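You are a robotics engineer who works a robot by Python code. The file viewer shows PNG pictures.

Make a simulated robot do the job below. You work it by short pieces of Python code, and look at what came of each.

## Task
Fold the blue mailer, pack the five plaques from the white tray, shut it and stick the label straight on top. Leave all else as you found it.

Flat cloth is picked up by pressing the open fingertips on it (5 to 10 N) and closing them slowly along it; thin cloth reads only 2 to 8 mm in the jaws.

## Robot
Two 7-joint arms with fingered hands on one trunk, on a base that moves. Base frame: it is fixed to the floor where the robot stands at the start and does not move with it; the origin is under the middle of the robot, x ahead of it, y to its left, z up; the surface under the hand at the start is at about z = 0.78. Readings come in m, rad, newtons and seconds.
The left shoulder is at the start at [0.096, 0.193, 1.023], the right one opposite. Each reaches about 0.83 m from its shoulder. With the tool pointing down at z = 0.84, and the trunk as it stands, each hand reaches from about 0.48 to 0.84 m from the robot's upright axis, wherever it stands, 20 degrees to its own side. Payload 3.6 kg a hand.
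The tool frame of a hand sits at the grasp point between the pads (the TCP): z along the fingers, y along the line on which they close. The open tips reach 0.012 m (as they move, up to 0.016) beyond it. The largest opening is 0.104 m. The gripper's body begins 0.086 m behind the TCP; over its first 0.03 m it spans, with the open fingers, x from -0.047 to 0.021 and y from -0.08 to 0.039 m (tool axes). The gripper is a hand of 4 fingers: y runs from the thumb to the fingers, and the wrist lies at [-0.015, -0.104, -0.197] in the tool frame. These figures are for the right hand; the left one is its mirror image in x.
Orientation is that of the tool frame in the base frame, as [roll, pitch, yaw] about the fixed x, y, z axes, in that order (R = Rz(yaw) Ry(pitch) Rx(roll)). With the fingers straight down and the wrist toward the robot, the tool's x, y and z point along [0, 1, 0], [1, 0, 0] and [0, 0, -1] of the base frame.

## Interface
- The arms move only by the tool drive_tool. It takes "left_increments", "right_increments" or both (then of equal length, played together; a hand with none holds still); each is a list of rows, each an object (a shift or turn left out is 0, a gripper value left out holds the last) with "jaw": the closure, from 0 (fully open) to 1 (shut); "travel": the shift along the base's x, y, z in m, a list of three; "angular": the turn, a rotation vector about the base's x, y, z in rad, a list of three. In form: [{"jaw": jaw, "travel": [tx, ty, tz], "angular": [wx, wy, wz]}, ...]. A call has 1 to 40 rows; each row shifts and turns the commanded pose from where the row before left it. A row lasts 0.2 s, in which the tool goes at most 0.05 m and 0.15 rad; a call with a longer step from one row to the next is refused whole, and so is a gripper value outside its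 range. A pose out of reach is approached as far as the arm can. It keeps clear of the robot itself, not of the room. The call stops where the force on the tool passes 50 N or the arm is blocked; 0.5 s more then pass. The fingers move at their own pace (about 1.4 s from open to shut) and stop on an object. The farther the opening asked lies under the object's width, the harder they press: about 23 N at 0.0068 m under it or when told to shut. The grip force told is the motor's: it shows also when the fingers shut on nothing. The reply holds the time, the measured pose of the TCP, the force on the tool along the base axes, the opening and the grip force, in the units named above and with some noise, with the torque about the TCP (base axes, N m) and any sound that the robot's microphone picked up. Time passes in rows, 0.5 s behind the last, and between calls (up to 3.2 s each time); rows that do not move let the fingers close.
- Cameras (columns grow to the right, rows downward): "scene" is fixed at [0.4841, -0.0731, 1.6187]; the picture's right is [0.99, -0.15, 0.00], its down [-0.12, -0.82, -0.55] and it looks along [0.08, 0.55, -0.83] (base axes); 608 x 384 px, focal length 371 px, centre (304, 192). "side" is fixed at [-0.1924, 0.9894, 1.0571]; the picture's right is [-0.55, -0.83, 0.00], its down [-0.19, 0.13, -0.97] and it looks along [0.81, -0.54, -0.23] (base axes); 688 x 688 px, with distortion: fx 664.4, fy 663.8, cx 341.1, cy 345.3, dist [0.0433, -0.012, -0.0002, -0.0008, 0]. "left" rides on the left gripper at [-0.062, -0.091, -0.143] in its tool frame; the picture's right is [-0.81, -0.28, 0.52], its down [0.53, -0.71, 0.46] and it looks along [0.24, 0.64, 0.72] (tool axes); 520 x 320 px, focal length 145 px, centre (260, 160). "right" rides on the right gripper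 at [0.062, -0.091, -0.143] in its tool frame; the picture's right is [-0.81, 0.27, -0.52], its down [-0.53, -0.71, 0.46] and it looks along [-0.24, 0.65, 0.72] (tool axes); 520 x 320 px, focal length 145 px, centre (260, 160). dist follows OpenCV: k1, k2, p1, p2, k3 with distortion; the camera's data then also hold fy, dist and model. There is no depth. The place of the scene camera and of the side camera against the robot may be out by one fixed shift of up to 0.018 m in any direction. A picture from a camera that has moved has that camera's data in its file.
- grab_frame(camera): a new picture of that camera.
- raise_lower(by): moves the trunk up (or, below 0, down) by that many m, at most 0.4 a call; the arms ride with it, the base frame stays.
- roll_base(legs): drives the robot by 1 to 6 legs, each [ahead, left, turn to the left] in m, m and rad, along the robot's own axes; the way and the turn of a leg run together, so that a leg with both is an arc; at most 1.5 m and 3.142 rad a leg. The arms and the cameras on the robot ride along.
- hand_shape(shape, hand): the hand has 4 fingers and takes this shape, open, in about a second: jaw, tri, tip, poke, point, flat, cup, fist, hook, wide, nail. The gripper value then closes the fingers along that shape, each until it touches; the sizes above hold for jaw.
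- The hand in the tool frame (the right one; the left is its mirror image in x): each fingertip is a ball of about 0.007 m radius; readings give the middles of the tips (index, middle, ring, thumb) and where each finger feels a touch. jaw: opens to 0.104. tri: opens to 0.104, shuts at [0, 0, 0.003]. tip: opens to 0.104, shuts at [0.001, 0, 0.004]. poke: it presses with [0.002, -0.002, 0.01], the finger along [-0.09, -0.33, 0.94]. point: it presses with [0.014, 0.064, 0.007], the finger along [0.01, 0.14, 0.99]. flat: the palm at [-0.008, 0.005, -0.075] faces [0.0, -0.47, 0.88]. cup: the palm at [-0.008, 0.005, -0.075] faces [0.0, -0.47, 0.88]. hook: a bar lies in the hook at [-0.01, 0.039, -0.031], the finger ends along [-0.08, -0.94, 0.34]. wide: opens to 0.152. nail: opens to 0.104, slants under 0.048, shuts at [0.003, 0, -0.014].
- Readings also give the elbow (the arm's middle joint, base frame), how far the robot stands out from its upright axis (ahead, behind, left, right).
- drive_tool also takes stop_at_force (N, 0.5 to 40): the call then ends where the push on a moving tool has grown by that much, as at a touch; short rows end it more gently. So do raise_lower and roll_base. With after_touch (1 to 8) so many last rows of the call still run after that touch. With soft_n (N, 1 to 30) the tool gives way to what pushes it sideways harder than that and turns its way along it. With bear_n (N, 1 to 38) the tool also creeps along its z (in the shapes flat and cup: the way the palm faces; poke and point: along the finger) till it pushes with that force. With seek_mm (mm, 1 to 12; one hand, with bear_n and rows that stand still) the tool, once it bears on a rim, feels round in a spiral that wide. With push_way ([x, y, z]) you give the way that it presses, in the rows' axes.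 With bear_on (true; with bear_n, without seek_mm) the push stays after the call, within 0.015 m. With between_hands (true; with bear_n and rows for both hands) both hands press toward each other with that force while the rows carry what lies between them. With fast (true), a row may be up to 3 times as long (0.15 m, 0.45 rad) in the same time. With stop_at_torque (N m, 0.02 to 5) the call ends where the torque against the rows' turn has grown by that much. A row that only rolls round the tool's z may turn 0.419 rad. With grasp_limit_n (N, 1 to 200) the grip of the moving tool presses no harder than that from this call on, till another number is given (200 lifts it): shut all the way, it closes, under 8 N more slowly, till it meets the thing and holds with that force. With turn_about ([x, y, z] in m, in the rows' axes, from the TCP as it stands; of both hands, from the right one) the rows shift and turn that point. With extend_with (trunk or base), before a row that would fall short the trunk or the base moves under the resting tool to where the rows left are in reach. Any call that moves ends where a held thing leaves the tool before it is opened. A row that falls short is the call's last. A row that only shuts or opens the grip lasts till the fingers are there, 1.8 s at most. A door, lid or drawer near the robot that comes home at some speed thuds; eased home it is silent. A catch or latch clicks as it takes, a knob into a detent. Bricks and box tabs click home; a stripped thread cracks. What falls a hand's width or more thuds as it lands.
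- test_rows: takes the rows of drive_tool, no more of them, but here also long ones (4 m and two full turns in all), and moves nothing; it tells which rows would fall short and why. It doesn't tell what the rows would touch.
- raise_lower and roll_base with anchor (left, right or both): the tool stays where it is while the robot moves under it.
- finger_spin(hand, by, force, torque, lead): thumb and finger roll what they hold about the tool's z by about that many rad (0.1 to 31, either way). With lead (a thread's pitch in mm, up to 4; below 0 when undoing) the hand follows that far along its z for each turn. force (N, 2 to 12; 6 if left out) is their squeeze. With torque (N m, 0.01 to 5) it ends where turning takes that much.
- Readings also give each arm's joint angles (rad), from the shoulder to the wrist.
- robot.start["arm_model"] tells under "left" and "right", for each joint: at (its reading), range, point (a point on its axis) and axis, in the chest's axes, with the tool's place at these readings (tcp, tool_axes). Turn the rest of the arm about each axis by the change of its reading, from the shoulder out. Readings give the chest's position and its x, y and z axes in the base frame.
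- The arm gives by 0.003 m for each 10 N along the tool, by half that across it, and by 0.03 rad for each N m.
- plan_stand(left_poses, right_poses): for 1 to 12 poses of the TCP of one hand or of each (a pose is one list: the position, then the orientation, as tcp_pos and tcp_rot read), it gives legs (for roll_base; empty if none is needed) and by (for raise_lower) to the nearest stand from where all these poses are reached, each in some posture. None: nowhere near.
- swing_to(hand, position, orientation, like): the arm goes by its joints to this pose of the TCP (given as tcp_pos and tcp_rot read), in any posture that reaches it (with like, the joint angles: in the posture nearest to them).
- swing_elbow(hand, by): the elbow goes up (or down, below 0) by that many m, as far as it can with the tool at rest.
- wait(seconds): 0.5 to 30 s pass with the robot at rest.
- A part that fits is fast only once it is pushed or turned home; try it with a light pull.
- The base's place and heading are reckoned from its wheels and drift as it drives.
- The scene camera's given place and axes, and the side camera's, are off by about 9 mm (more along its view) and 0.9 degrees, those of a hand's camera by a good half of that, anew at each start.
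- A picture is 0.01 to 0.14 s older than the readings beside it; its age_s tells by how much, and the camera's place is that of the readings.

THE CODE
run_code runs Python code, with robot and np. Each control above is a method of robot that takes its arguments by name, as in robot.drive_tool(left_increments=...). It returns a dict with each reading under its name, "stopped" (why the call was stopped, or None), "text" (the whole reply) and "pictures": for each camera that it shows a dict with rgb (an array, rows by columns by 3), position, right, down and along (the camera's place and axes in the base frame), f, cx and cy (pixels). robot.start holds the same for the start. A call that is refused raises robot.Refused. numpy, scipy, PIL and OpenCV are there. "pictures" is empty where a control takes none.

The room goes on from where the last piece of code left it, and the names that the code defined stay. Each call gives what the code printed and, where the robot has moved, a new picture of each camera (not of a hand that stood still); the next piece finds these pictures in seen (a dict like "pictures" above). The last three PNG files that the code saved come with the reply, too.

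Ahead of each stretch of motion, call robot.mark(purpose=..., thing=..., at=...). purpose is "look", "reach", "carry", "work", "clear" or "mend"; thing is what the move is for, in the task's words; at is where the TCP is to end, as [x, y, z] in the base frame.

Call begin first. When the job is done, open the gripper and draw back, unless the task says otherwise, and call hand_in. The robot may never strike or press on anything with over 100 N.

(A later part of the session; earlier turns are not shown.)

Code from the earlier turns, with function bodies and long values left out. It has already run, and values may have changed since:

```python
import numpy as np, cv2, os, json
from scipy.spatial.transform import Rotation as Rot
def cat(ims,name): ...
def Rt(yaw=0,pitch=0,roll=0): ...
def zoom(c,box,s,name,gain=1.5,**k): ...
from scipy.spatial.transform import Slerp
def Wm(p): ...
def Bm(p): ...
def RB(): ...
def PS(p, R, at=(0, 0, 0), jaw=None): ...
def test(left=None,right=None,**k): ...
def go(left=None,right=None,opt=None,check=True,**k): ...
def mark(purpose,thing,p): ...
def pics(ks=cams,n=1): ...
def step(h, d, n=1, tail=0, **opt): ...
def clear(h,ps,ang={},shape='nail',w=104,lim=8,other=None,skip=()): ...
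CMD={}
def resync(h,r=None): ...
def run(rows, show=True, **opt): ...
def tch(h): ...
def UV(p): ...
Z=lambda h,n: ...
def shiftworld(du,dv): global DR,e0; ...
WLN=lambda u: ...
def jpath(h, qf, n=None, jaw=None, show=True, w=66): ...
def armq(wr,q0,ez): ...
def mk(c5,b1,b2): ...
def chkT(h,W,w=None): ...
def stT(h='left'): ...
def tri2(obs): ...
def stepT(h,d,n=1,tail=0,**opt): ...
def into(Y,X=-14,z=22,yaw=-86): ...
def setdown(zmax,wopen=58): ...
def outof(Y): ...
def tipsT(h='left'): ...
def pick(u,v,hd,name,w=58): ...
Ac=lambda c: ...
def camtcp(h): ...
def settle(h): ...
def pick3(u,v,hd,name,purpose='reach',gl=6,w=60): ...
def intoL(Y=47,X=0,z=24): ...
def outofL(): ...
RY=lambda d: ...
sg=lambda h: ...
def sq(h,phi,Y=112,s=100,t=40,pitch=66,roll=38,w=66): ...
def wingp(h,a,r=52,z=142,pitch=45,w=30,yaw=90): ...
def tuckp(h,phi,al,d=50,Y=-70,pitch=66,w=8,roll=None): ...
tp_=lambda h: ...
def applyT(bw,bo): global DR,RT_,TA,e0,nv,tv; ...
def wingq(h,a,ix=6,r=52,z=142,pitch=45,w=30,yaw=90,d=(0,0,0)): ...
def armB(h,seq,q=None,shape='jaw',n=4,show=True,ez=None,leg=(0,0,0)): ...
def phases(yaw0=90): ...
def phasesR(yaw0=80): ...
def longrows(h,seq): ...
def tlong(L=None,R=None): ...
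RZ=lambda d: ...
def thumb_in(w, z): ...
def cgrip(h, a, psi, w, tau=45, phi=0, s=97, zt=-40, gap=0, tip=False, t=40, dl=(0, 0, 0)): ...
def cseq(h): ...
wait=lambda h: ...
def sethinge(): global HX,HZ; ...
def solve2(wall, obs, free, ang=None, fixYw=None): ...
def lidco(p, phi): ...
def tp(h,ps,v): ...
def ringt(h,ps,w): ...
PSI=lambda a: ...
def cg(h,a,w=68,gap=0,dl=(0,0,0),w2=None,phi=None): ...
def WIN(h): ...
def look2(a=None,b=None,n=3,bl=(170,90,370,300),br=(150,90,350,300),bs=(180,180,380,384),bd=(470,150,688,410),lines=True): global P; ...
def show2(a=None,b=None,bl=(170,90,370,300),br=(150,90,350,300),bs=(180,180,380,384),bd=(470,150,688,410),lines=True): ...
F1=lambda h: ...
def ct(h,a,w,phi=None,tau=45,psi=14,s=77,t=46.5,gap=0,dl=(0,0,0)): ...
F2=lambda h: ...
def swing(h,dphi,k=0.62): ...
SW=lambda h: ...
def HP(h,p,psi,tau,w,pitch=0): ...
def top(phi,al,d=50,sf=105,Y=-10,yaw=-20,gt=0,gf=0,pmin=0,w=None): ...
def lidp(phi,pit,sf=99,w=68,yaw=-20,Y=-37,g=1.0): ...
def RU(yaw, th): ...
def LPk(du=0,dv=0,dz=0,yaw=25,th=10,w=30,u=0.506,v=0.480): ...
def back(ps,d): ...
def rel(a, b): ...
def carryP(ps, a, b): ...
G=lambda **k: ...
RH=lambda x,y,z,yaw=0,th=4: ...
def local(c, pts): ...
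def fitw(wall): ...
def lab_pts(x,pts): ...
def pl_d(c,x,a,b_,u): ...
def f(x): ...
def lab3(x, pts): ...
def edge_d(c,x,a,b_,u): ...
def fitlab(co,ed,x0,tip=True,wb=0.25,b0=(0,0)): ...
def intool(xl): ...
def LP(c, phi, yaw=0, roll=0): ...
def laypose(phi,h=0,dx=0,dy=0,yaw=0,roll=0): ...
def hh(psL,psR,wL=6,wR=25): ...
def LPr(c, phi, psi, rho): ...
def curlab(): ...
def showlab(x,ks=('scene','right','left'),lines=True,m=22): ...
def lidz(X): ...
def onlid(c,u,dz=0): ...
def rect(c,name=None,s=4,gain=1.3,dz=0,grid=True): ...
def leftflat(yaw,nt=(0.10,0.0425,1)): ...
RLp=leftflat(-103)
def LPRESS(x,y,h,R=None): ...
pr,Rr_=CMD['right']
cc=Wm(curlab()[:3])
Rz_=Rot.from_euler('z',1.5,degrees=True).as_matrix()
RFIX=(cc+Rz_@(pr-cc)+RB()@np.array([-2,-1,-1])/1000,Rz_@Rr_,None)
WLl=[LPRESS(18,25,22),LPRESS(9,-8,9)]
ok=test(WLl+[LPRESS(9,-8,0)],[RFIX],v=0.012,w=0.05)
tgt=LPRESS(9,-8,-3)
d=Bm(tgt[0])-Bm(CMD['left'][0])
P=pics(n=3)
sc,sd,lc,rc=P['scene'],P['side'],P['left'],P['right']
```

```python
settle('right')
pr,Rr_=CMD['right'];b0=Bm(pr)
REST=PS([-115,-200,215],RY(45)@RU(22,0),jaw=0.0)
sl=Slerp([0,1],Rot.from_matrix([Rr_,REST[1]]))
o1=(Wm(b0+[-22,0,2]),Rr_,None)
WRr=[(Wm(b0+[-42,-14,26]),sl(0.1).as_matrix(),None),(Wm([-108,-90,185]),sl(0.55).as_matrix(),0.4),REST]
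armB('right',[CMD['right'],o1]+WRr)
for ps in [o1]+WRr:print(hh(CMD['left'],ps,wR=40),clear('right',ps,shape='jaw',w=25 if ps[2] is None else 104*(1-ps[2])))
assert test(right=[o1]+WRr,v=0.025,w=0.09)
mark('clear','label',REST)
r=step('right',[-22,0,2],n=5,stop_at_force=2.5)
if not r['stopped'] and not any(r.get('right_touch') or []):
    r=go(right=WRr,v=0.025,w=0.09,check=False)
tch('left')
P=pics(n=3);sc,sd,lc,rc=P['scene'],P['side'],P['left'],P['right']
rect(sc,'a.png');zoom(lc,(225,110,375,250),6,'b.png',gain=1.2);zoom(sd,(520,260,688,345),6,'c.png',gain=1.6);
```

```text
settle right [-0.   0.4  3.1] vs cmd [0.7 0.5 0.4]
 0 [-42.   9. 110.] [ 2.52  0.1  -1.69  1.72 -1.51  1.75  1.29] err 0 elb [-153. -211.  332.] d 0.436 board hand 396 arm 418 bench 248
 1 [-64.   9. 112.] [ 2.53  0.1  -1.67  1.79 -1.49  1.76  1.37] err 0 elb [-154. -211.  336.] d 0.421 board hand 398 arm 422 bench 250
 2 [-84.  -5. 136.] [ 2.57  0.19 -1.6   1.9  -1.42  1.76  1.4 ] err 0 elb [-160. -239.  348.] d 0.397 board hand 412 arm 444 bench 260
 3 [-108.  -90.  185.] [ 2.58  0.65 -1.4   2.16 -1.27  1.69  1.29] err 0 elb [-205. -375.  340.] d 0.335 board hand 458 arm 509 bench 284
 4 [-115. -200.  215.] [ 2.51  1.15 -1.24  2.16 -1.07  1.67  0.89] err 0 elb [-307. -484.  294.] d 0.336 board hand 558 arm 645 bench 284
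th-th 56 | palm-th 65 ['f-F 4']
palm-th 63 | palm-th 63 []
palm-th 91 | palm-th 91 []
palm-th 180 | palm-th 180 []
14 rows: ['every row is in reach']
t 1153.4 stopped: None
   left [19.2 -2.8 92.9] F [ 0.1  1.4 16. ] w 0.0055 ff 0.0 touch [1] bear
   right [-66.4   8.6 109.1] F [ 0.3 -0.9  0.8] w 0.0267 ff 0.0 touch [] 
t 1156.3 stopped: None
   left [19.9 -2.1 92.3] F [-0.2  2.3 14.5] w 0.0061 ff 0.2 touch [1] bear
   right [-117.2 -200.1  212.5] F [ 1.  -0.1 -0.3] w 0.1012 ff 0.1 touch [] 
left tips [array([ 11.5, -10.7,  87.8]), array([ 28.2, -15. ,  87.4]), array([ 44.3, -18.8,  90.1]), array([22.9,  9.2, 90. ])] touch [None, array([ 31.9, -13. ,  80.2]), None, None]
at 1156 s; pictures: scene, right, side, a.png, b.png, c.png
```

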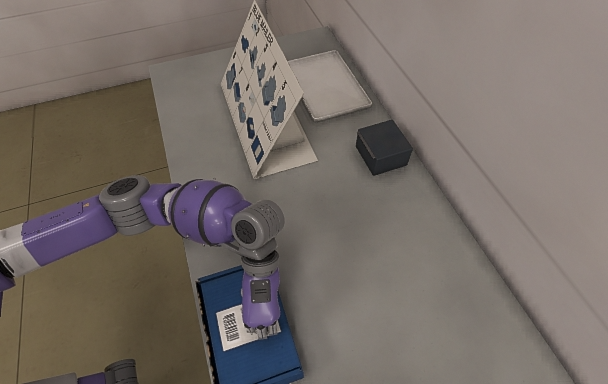

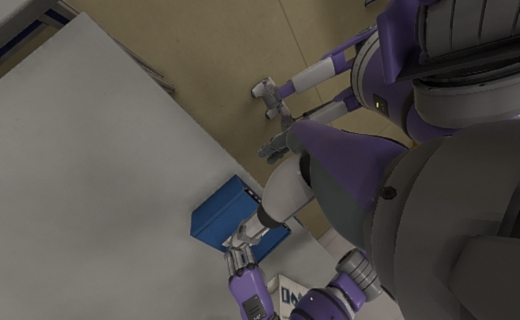

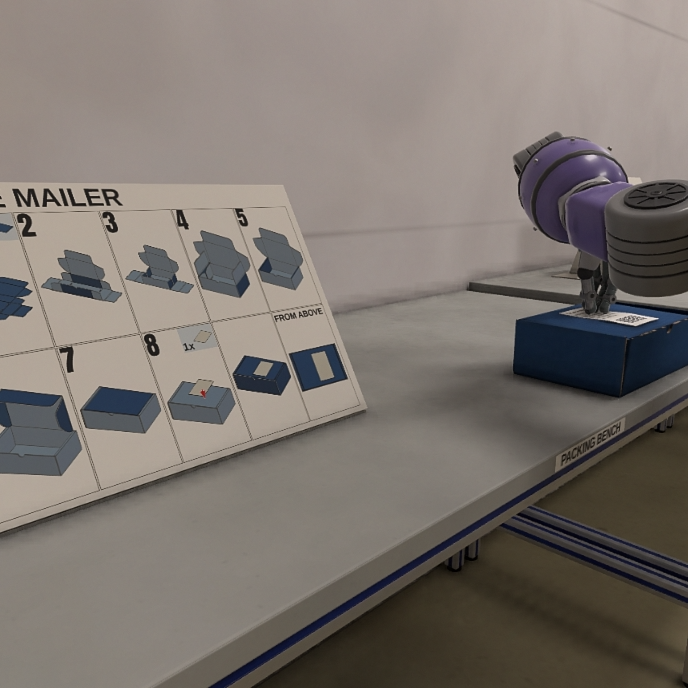

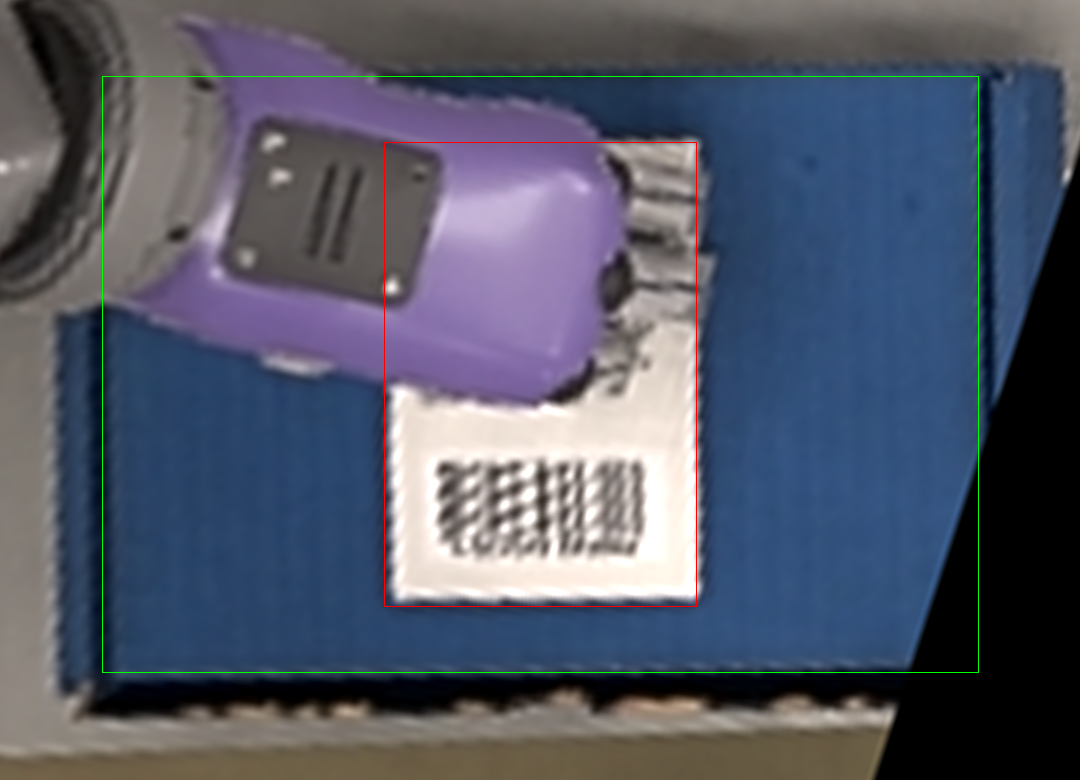

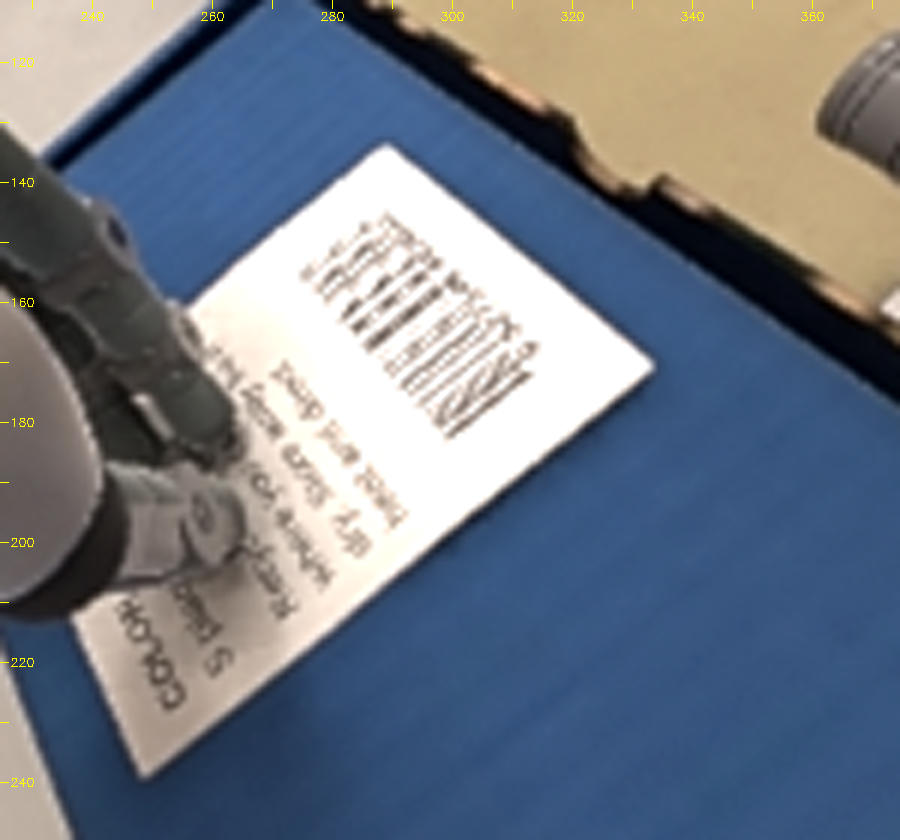

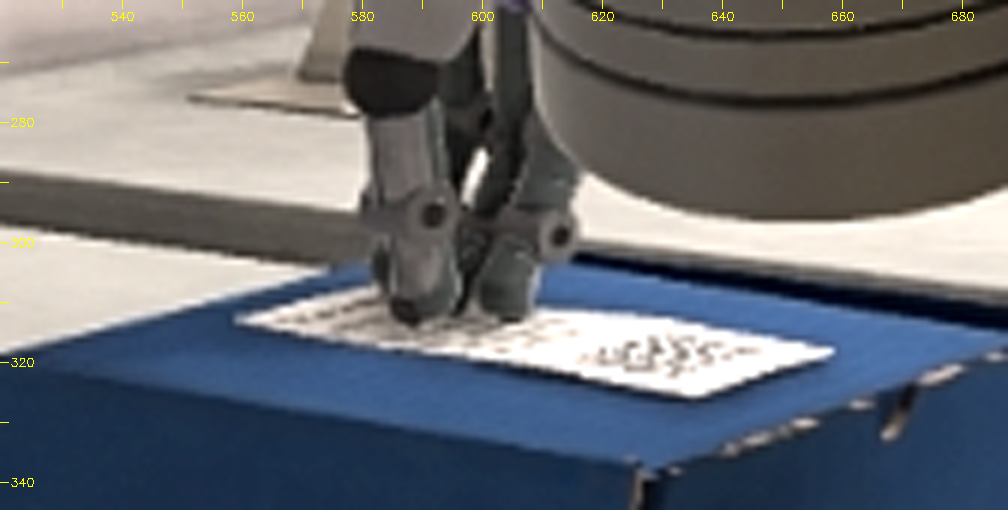

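```python
resync('left');pl,Rl_=CMD['left'];print(Bm(pl).round(1))
RLp2=leftflat(-100,nt=(0.06,0.05,1))
WLl=[(pl+np.array([0,0,0.011]),Rl_,None),LPRESS(-25,0,12,RLp2),LPRESS(-50,2,9,RLp2),LPRESS(-50,2,3,RLp2)]
print([Bm(WLl[-1][0]+WLl[-1][1]@np.array(t)/1000).round(1) for t in[(-6.7,9.7,11.5),(11.3,9.5,10),(27.5,10.9,7),(-3,-14,12.2)]])
armB('left',[CMD['left']]+WLl)
mark('work','label',LPRESS(-50,2,0,RLp2))
r=go(left=WLl,v=0.014,w=0.05)
r=run(Z('left',8),bear_n=12)
tch('left')
P=pics(n=3);sc,sd,lc,rc=P['scene'],P['side'],P['left'],P['right']
rect(sc,'a.png');zoom(lc,(190,130,340,270),6,'b.png',gain=1.2);zoom(sd,(520,260,688,345),6,'c.png',gain=1.6);
```

```text
[19.9 -2.3 88. ]
[array([-50. ,   2. ,  82.1]), array([-32.2,  -1. ,  82.9]), array([-16.4,  -5.3,  85.1]), array([-42.3,  24.7,  82.5])]
 0 [20. -2. 88.] [ 2.07  0.33 -1.14  1.15  1.83 -1.59 -0.95] err 0 elb [-155.  252.  213.] d 0.535 board hand 303 arm 264 bench 145
 1 [20. -2. 99.] [ 2.09  0.33 -1.13  1.14  1.84 -1.6  -0.94] err 0 elb [-154.  250.  218.] d 0.536 board hand 304 arm 265 bench 146
 2 [-16.   8. 103.] [ 2.05  0.47 -1.12  1.45  1.83 -1.53 -0.76] err 0 elb [-169.  292.  210.] d 0.489 board hand 310 arm 267 bench 146
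 3 [-41.  10. 100.] [ 2.03  0.52 -1.11  1.58  1.83 -1.51 -0.68] err 0 elb [-177.  308.  204.] d 0.464 board hand 325 arm 273 bench 142
 4 [-41.  10.  94.] [ 2.02  0.53 -1.12  1.59  1.82 -1.5  -0.69] err 0 elb [-178.  308.  201.] d 0.463 board hand 330 arm 275 bench 139
7 rows: ['every row is in reach']
t 1158.2 stopped: None
   left [-42.4   9.6  91.4] F [ 0.5 -0.7  1.4] w 0.0057 ff 0.1 touch [1] 
   right [-115.8 -200.4  211.8] F [1.1 0.1 0.4] w 0.097 ff 0.0 touch [] 
t 1160.5 stopped: None
   left [-42.3   8.8  90. ] F [ 0.2 -1.4 10.3] w 0.0055 ff 0.0 touch [0, 1] 
   right [-116.3 -200.3  212. ] F [ 0.3 -0.1  0. ] w 0.097 ff 0.0 touch [] 
left tips [array([-50.2,  -0.1,  85.2]), array([-33.7,  -1.8,  86.3]), array([-17.1,  -6.7,  88.4]), array([-39.9,  20.3,  87.9])] touch [array([-46.5,  -1.2,  77.4]), array([-29.1,   0.6,  78.6]), None, None]
at 1164 s; pictures: scene, right, left, side, a.png, b.png, c.png
```

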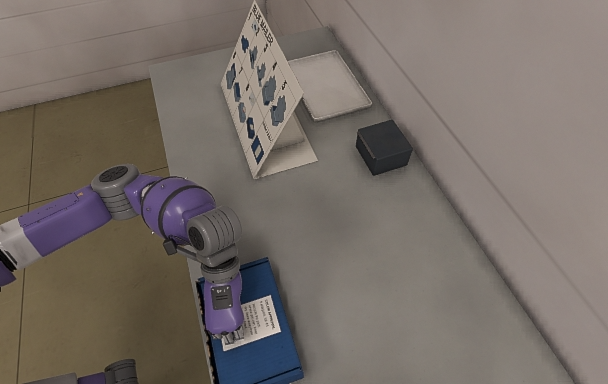

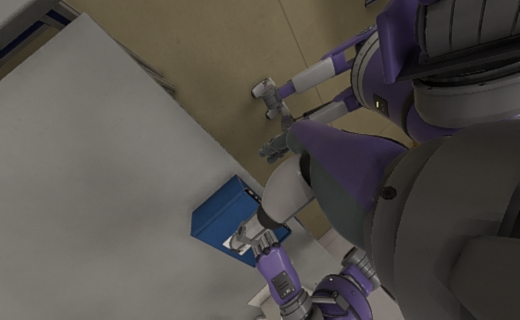

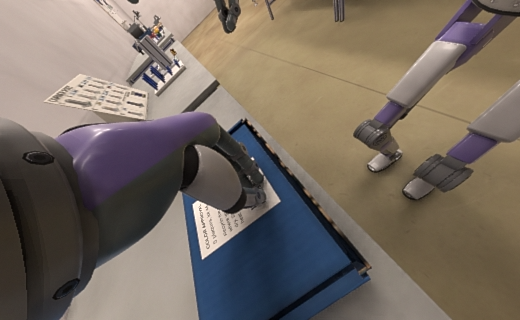

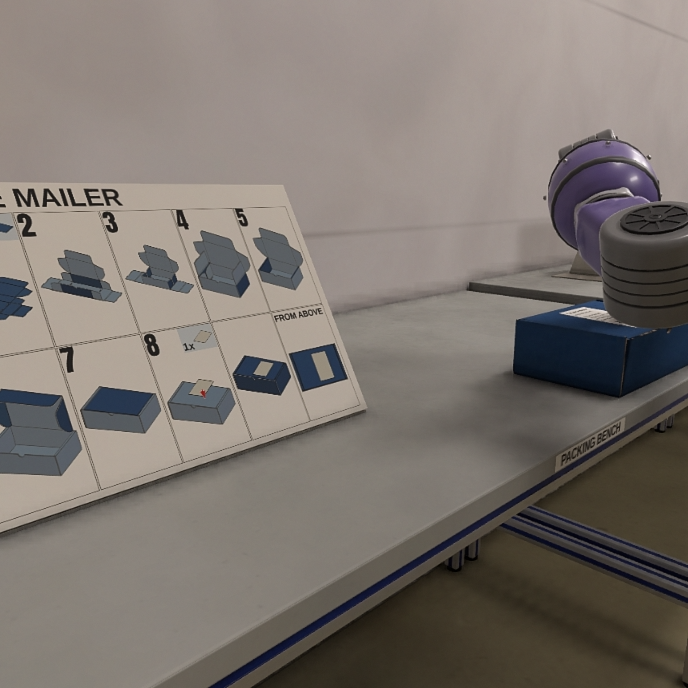

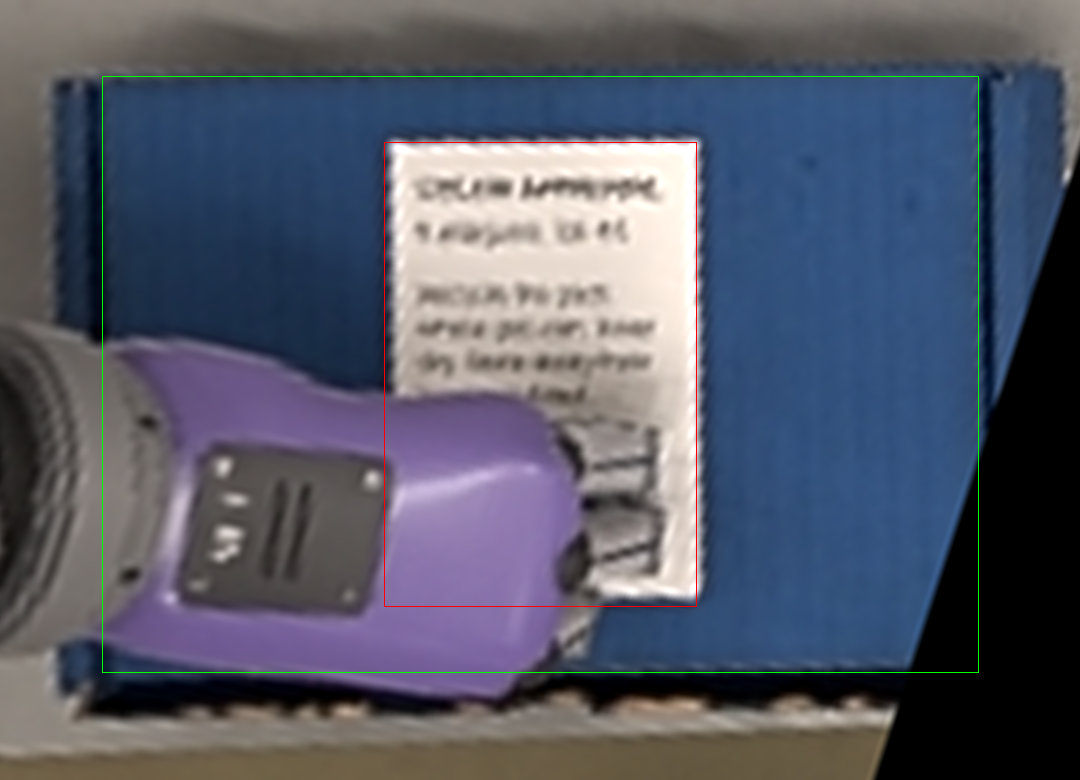

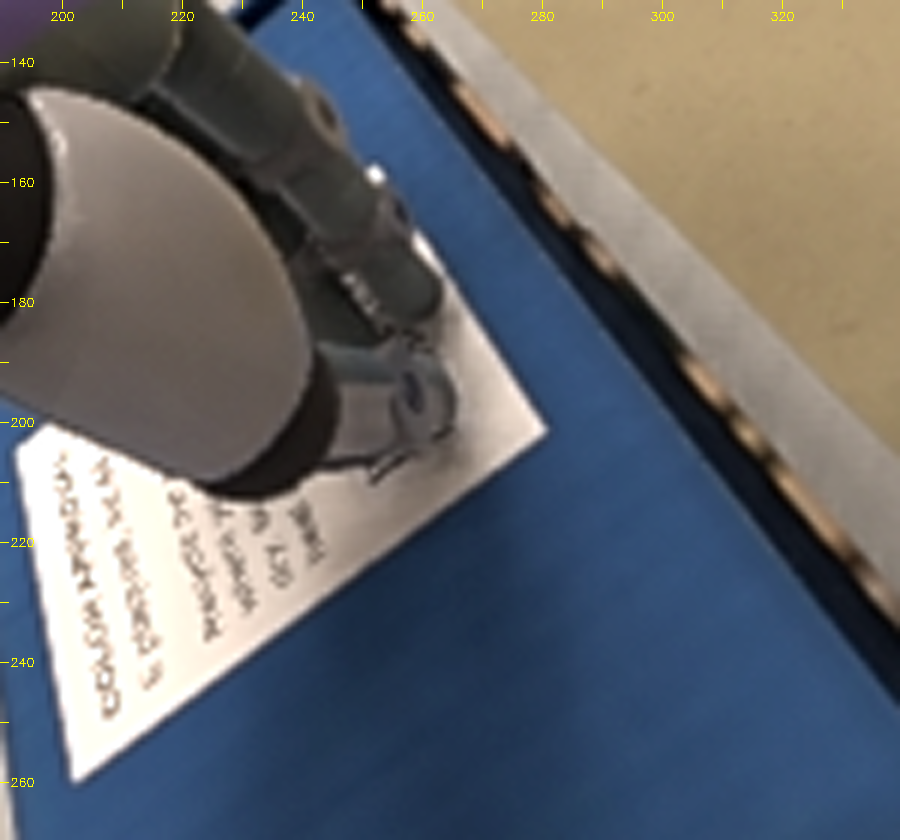

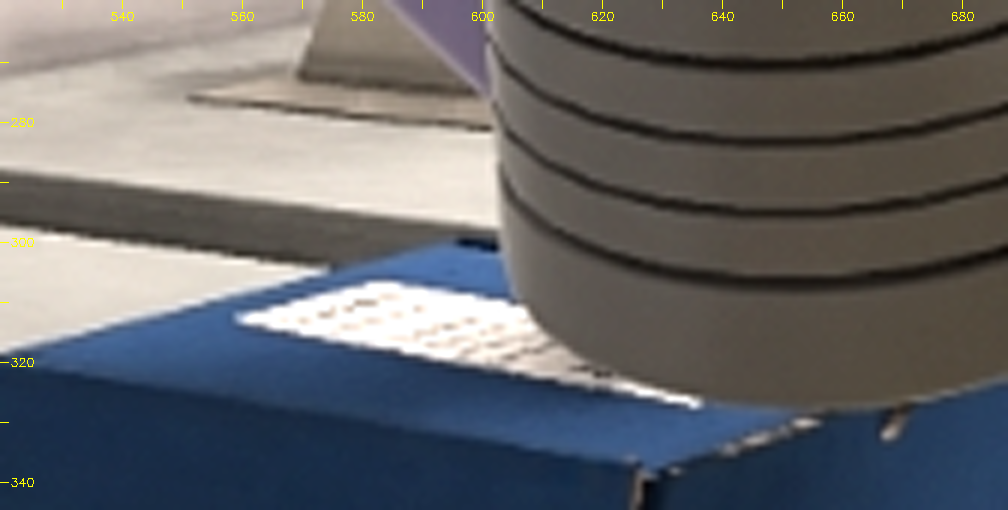

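```python
resync('left');pl,Rl_=CMD['left'];print(Bm(pl).round(1))
RLp3=leftflat(-100,nt=(0.06,0.02,1))
WLl=[(pl+np.array([0,0,0.010]),Rl_,None),LPRESS(-28,-2,12,RLp3),LPRESS(-11,-5,10,RLp3),LPRESS(-11,-5,4,RLp3)]
LREST=PS([-70,200,215],Rt(-45,12),jaw=0.0)
WO=[LPRESS(-11,-3,22,RLp3),PS([-25,75,175],Rt(-80,8),jaw=0.5),LREST]
armB('left',[CMD['left']]+WLl+WO)
assert test(left=WLl+WO,v=0.02,w=0.08)
mark('work','label',LPRESS(-11,-5,0,RLp3))
r=go(left=WLl,v=0.014,w=0.05,check=False)
r=run(Z('left',8),bear_n=12)
tch('left')
mark('clear','blue mailer',LREST)
resync('left')
r=go(left=WO,v=0.025,w=0.09,check=False)
P=pics(n=4);sc,sd,lc,rc=P['scene'],P['side'],P['left'],P['right']
rect(sc,'a.png');zoom(sd,(490,260,688,410),5,'b.png',gain=1.8);zoom(lc,(160,20,400,240),4,'c.png',gain=1.2);
```

```text
[-42.4   9.1  86.9]
 0 [-42.   9.  87.] [ 1.99  0.52 -1.1   1.6   1.8  -1.5  -0.68] err 0 elb [-177.  309.  194.] d 0.460 board hand 329 arm 272 bench 132
 1 [-42.   9.  97.] [ 2.01  0.52 -1.09  1.59  1.81 -1.51 -0.67] err 0 elb [-175.  308.  199.] d 0.461 board hand 329 arm 272 bench 133
 2 [-19.   6. 103.] [ 2.02  0.47 -1.08  1.47  1.82 -1.53 -0.75] err 0 elb [-169.  295.  203.] d 0.485 board hand 319 arm 268 bench 137
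 3 [ -2.   3. 101.] [ 2.04  0.43 -1.09  1.37  1.82 -1.54 -0.8 ] err 0 elb [-164.  283.  206.] d 0.502 board hand 312 arm 265 bench 139
 4 [-2.  3. 95.] [ 2.03  0.43 -1.09  1.38  1.81 -1.53 -0.8 ] err 0 elb [-164.  283.  202.] d 0.501 board hand 310 arm 263 bench 137
 5 [ -2.   5. 113.] [ 2.06  0.43 -1.08  1.36  1.83 -1.56 -0.79] err 0 elb [-163.  283.  212.] d 0.503 board hand 311 arm 264 bench 139
 6 [-25.  75. 175.] [ 2.02  0.78 -0.93  1.71  1.87 -1.39 -0.47] err 0 elb [-219.  378.  215.] d 0.438 board hand 303 arm 265 bench 148
 7 [-70. 200. 215.] [ 1.98  1.31 -0.8   2.08  1.79 -1.23  0.01] err 0 elb [-354.  470.  240.] d 0.356 board hand 285 arm 301 bench 184
20 rows: ['every row is in reach']
  !! left off its command by [-2.   1.5 -4.1]
t 1167.9 stopped: None
   left [-4.3  4.6 91.2] F [-0.3 -1.3  3.1] w 0.0067 ff 0.0 touch [1] 
   right [-115.9 -200.1  212. ] F [ 1.1 -0.8 -0.4] w 0.097 ff 0.1 touch [] 
t 1170.2 stopped: None
   left [-4.2  2.4 89.1] F [-0.3 -2.3 10. ] w 0.0071 ff 0.0 touch [0, 1, 3] 
   right [-116.2 -200.4  212. ] F [-0.   0.3  0. ] w 0.097 ff 0.0 touch [] 
left tips [array([-12. ,  -3.2,  86.1]), array([ 5.2, -6.4, 86.3]), array([ 20.9, -13.1,  87.7]), array([-3.5,  9.3, 86.6])] touch [array([-7. , -4.9, 78.2]), array([ 9.7, -3.5, 79.6]), None, array([-7.2, 11.6, 78.7])]
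t 1173.9 stopped: None
   left [-69.8 202.5 213.5] F [ 0.6 -0.1  0.4] w 0.0968 ff 0.0 touch [] 
   right [-115.7 -200.3  211.7] F [ 0.9  0.3 -0.2] w 0.097 ff 0.2 touch []
at 1179 s; pictures: scene, left, side, a.png, b.png, c.png
```

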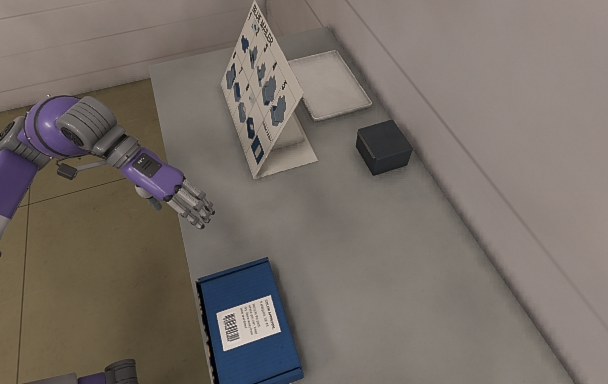

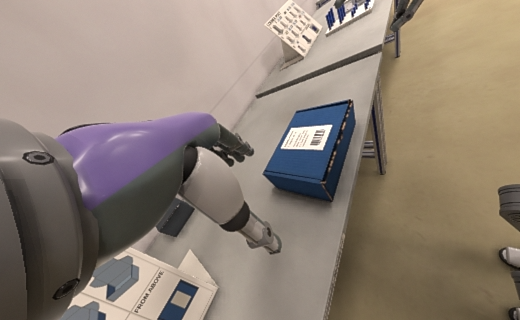

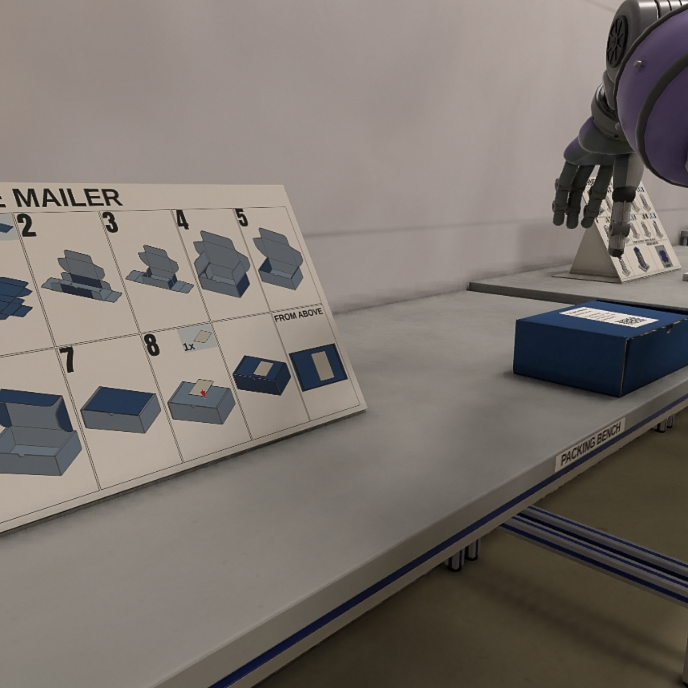

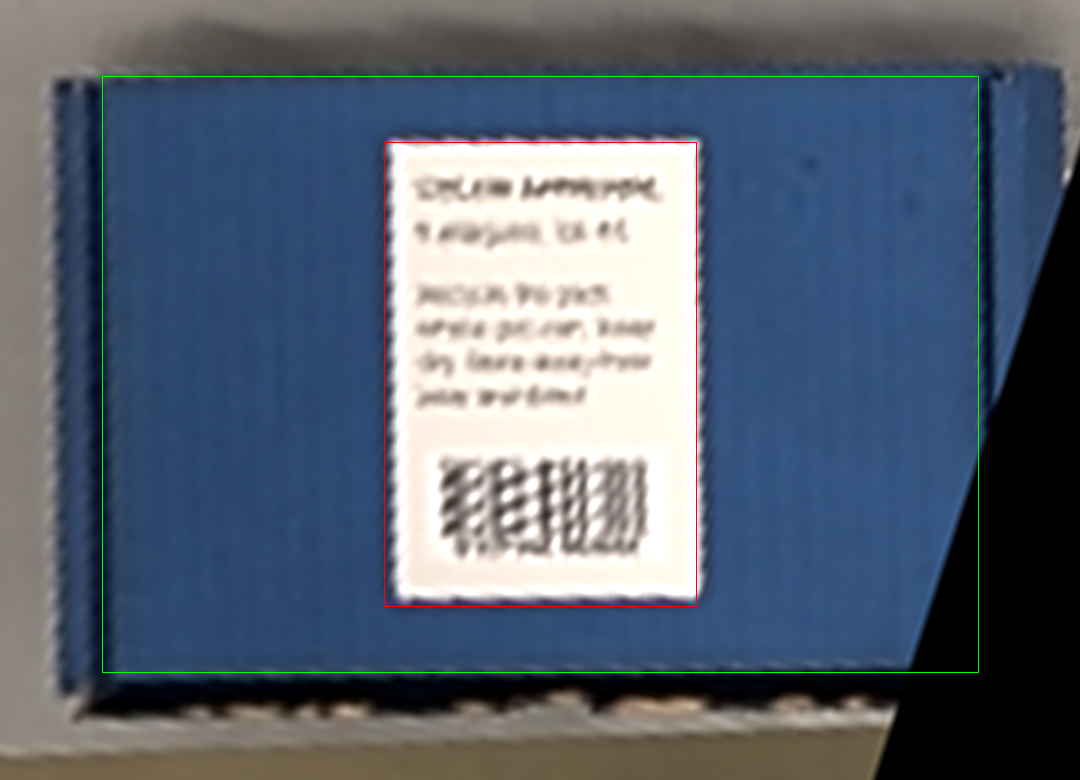

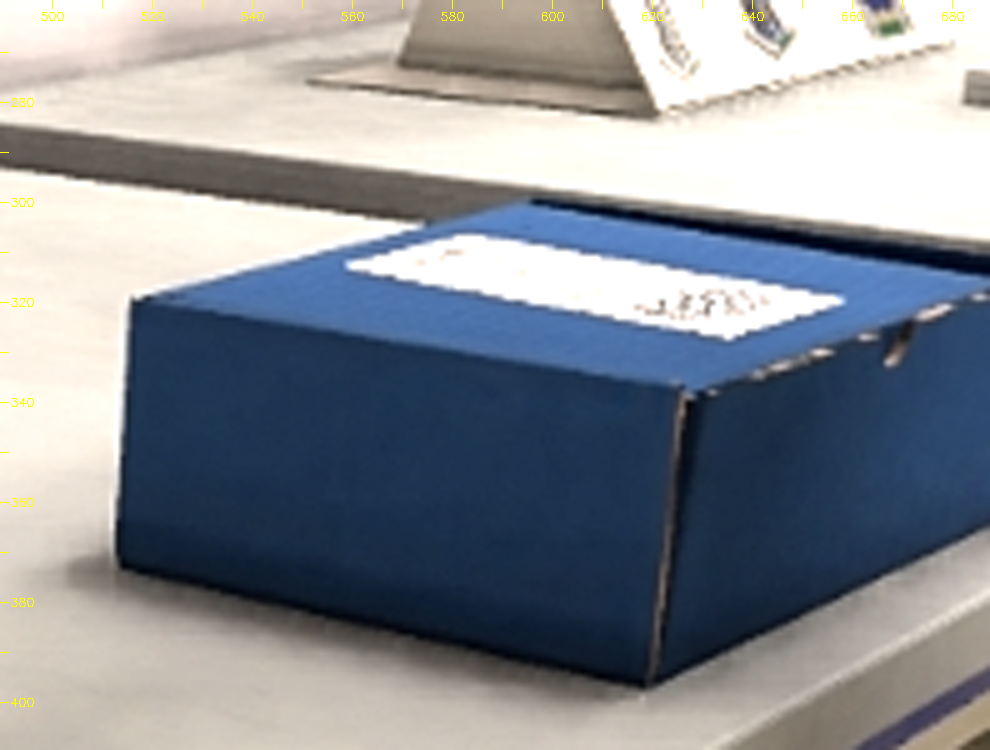

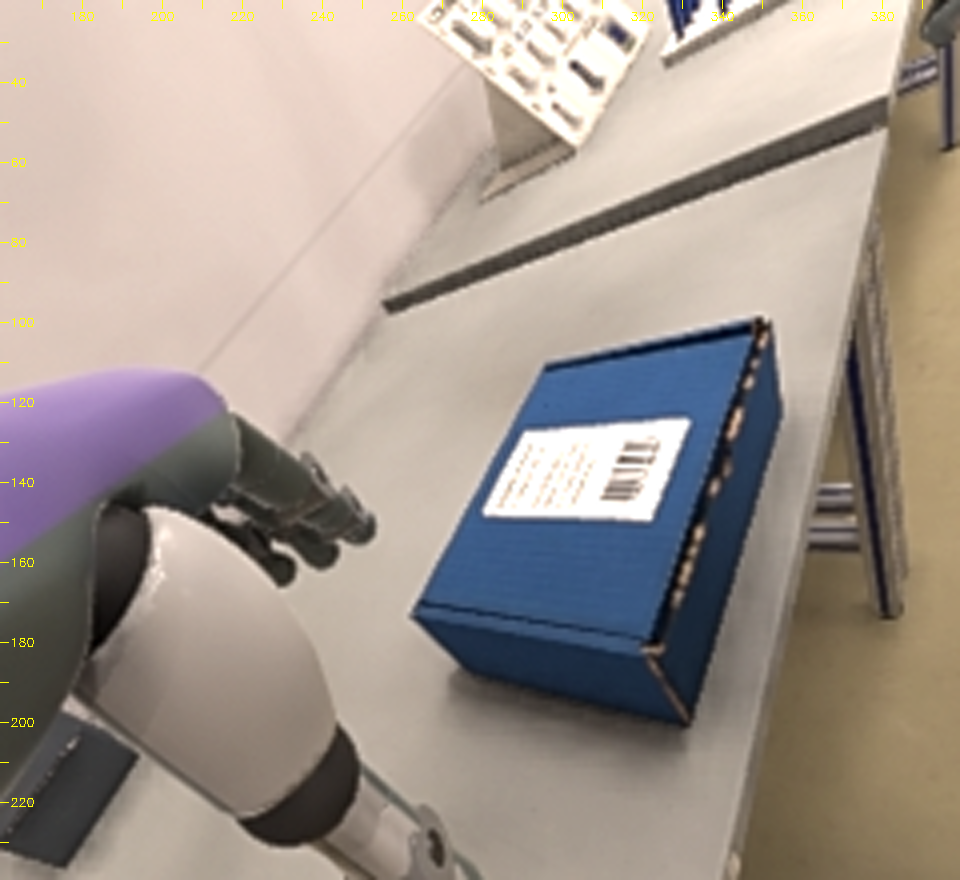

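```python
P=pics(n=6);sc,sd,lc,rc=P['scene'],P['side'],P['left'],P['right']
im=rect(sc,None,s=4,gain=1.0,grid=False).astype(float);g_=im[...,0]
def edge_fit(axis,rng,span):
    pts=[]
    for t in range(*span,6):
        prof=g_[t,rng[0]:rng[1]] if axis==0 else g_[rng[0]:rng[1],t]
        m=(prof[:4].mean()+prof[-4:].mean())/2;i=np.where(np.diff(np.sign(prof-m))!=0)[0]
        if len(i):pts.append((t,rng[0]+i[0]+0.5))
    pts=np.array(pts);k=np.polyfit(pts[:,0],pts[:,1],1);return np.degrees(np.arctan(k[0])),np.polyval(k,pts[:,0].mean())
L_=edge_fit(0,(372,408),(160,580));R_=edge_fit(0,(684,720),(160,580));T_=edge_fit(1,(122,158),(410,680));B_=edge_fit(1,(582,618),(410,680));K_=edge_fit(1,(52,92),(150,950))
print('label edges: left %.1f deg Y %.1f | right %.1f deg Y %.1f | far %.1f deg X %.1f | near %.1f deg X %.1f | lid back edge %.1f deg X %.1f'%(L_[0],135-L_[1]/4,R_[0],135-R_[1]/4,-T_[0],95-T_[1]/4,-B_[0],95-B_[1]/4,-K_[0],95-K_[1]/4))
s0=robot.start['pictures']['scene']['rgb'];s1=sc['rgb']
cat([cv2.resize(np.asarray(s0,np.uint8),None,fx=1.4,fy=1.4),cv2.resize(s1.astype(np.uint8),None,fx=1.4,fy=1.4)],'a.png')
d0=robot.start['pictures']['side']['rgb'];cat([np.asarray(d0,np.uint8),sd['rgb'].astype(np.uint8)],'b.png')
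zoom(sd,(600,320,660,405),10,'c.png',gain=2.2)
print('box front from bench edge (m):',UV(Wm([-77,122,0]))[0].round(3),UV(Wm([-77,-122,0]))[0].round(3))
```

```text
label edges: left 0.6 deg Y 36.9 | right 0.5 deg Y -39.7 | far 0.4 deg X 59.8 | near 0.5 deg X -54.4 | lid back edge 0.9 deg X 78.4
box front from bench edge (m): 0.03 0.023
at 1188 s; pictures: a.png, b.png, c.png
```

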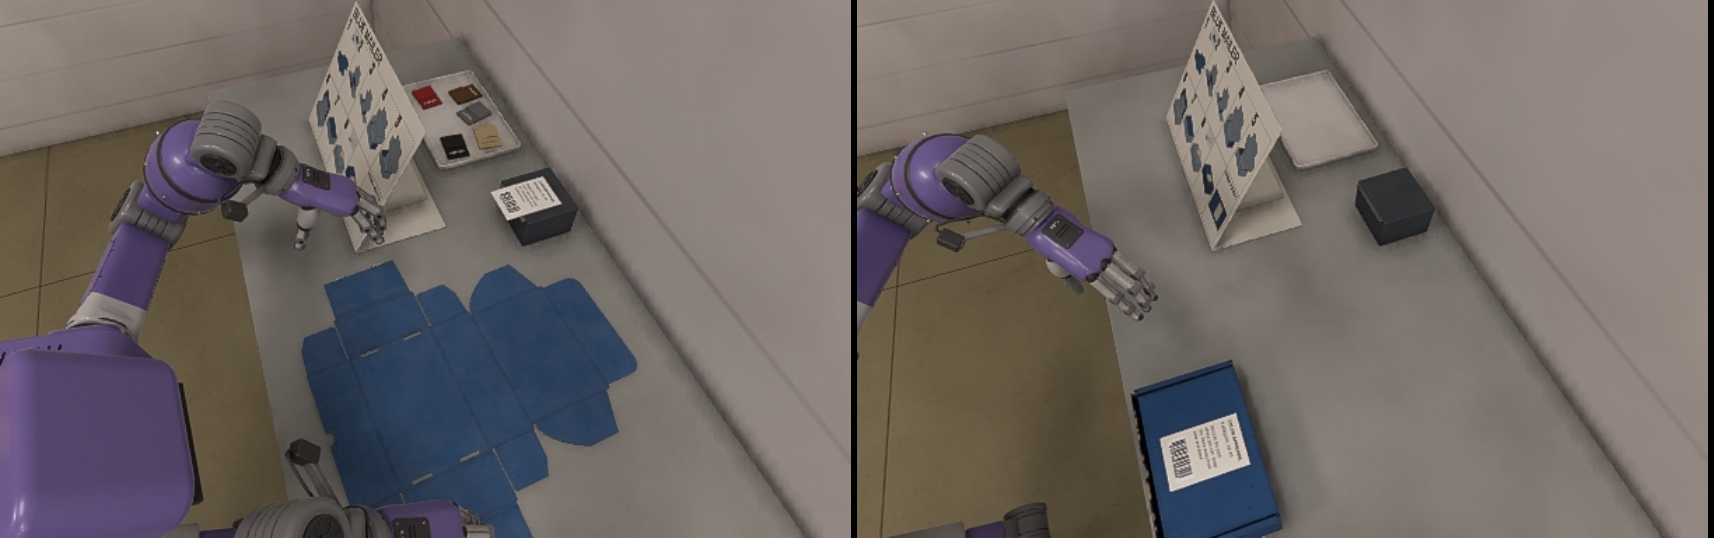

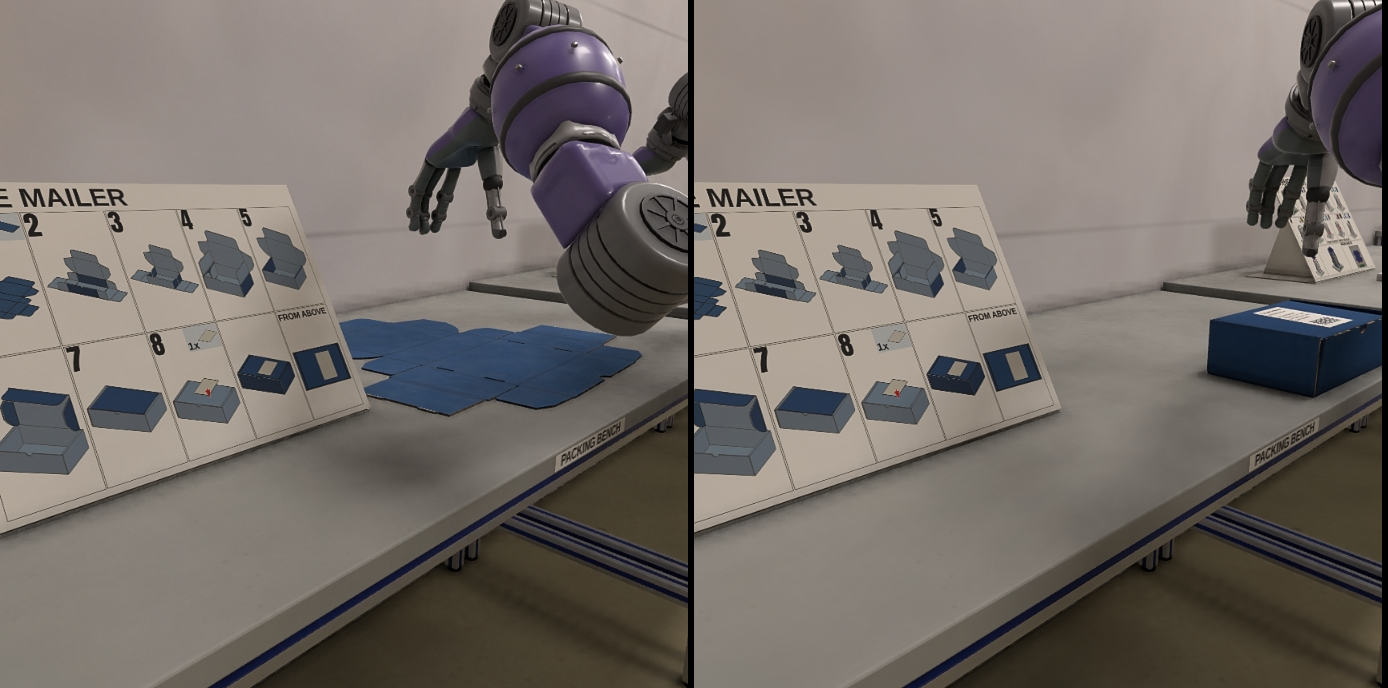

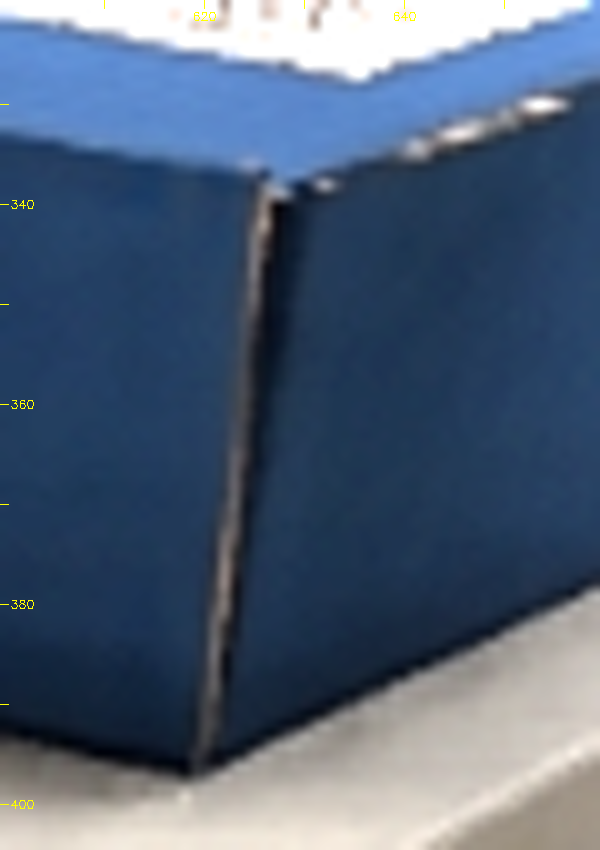

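Request:
hand_in()

```text
Handed in.
```

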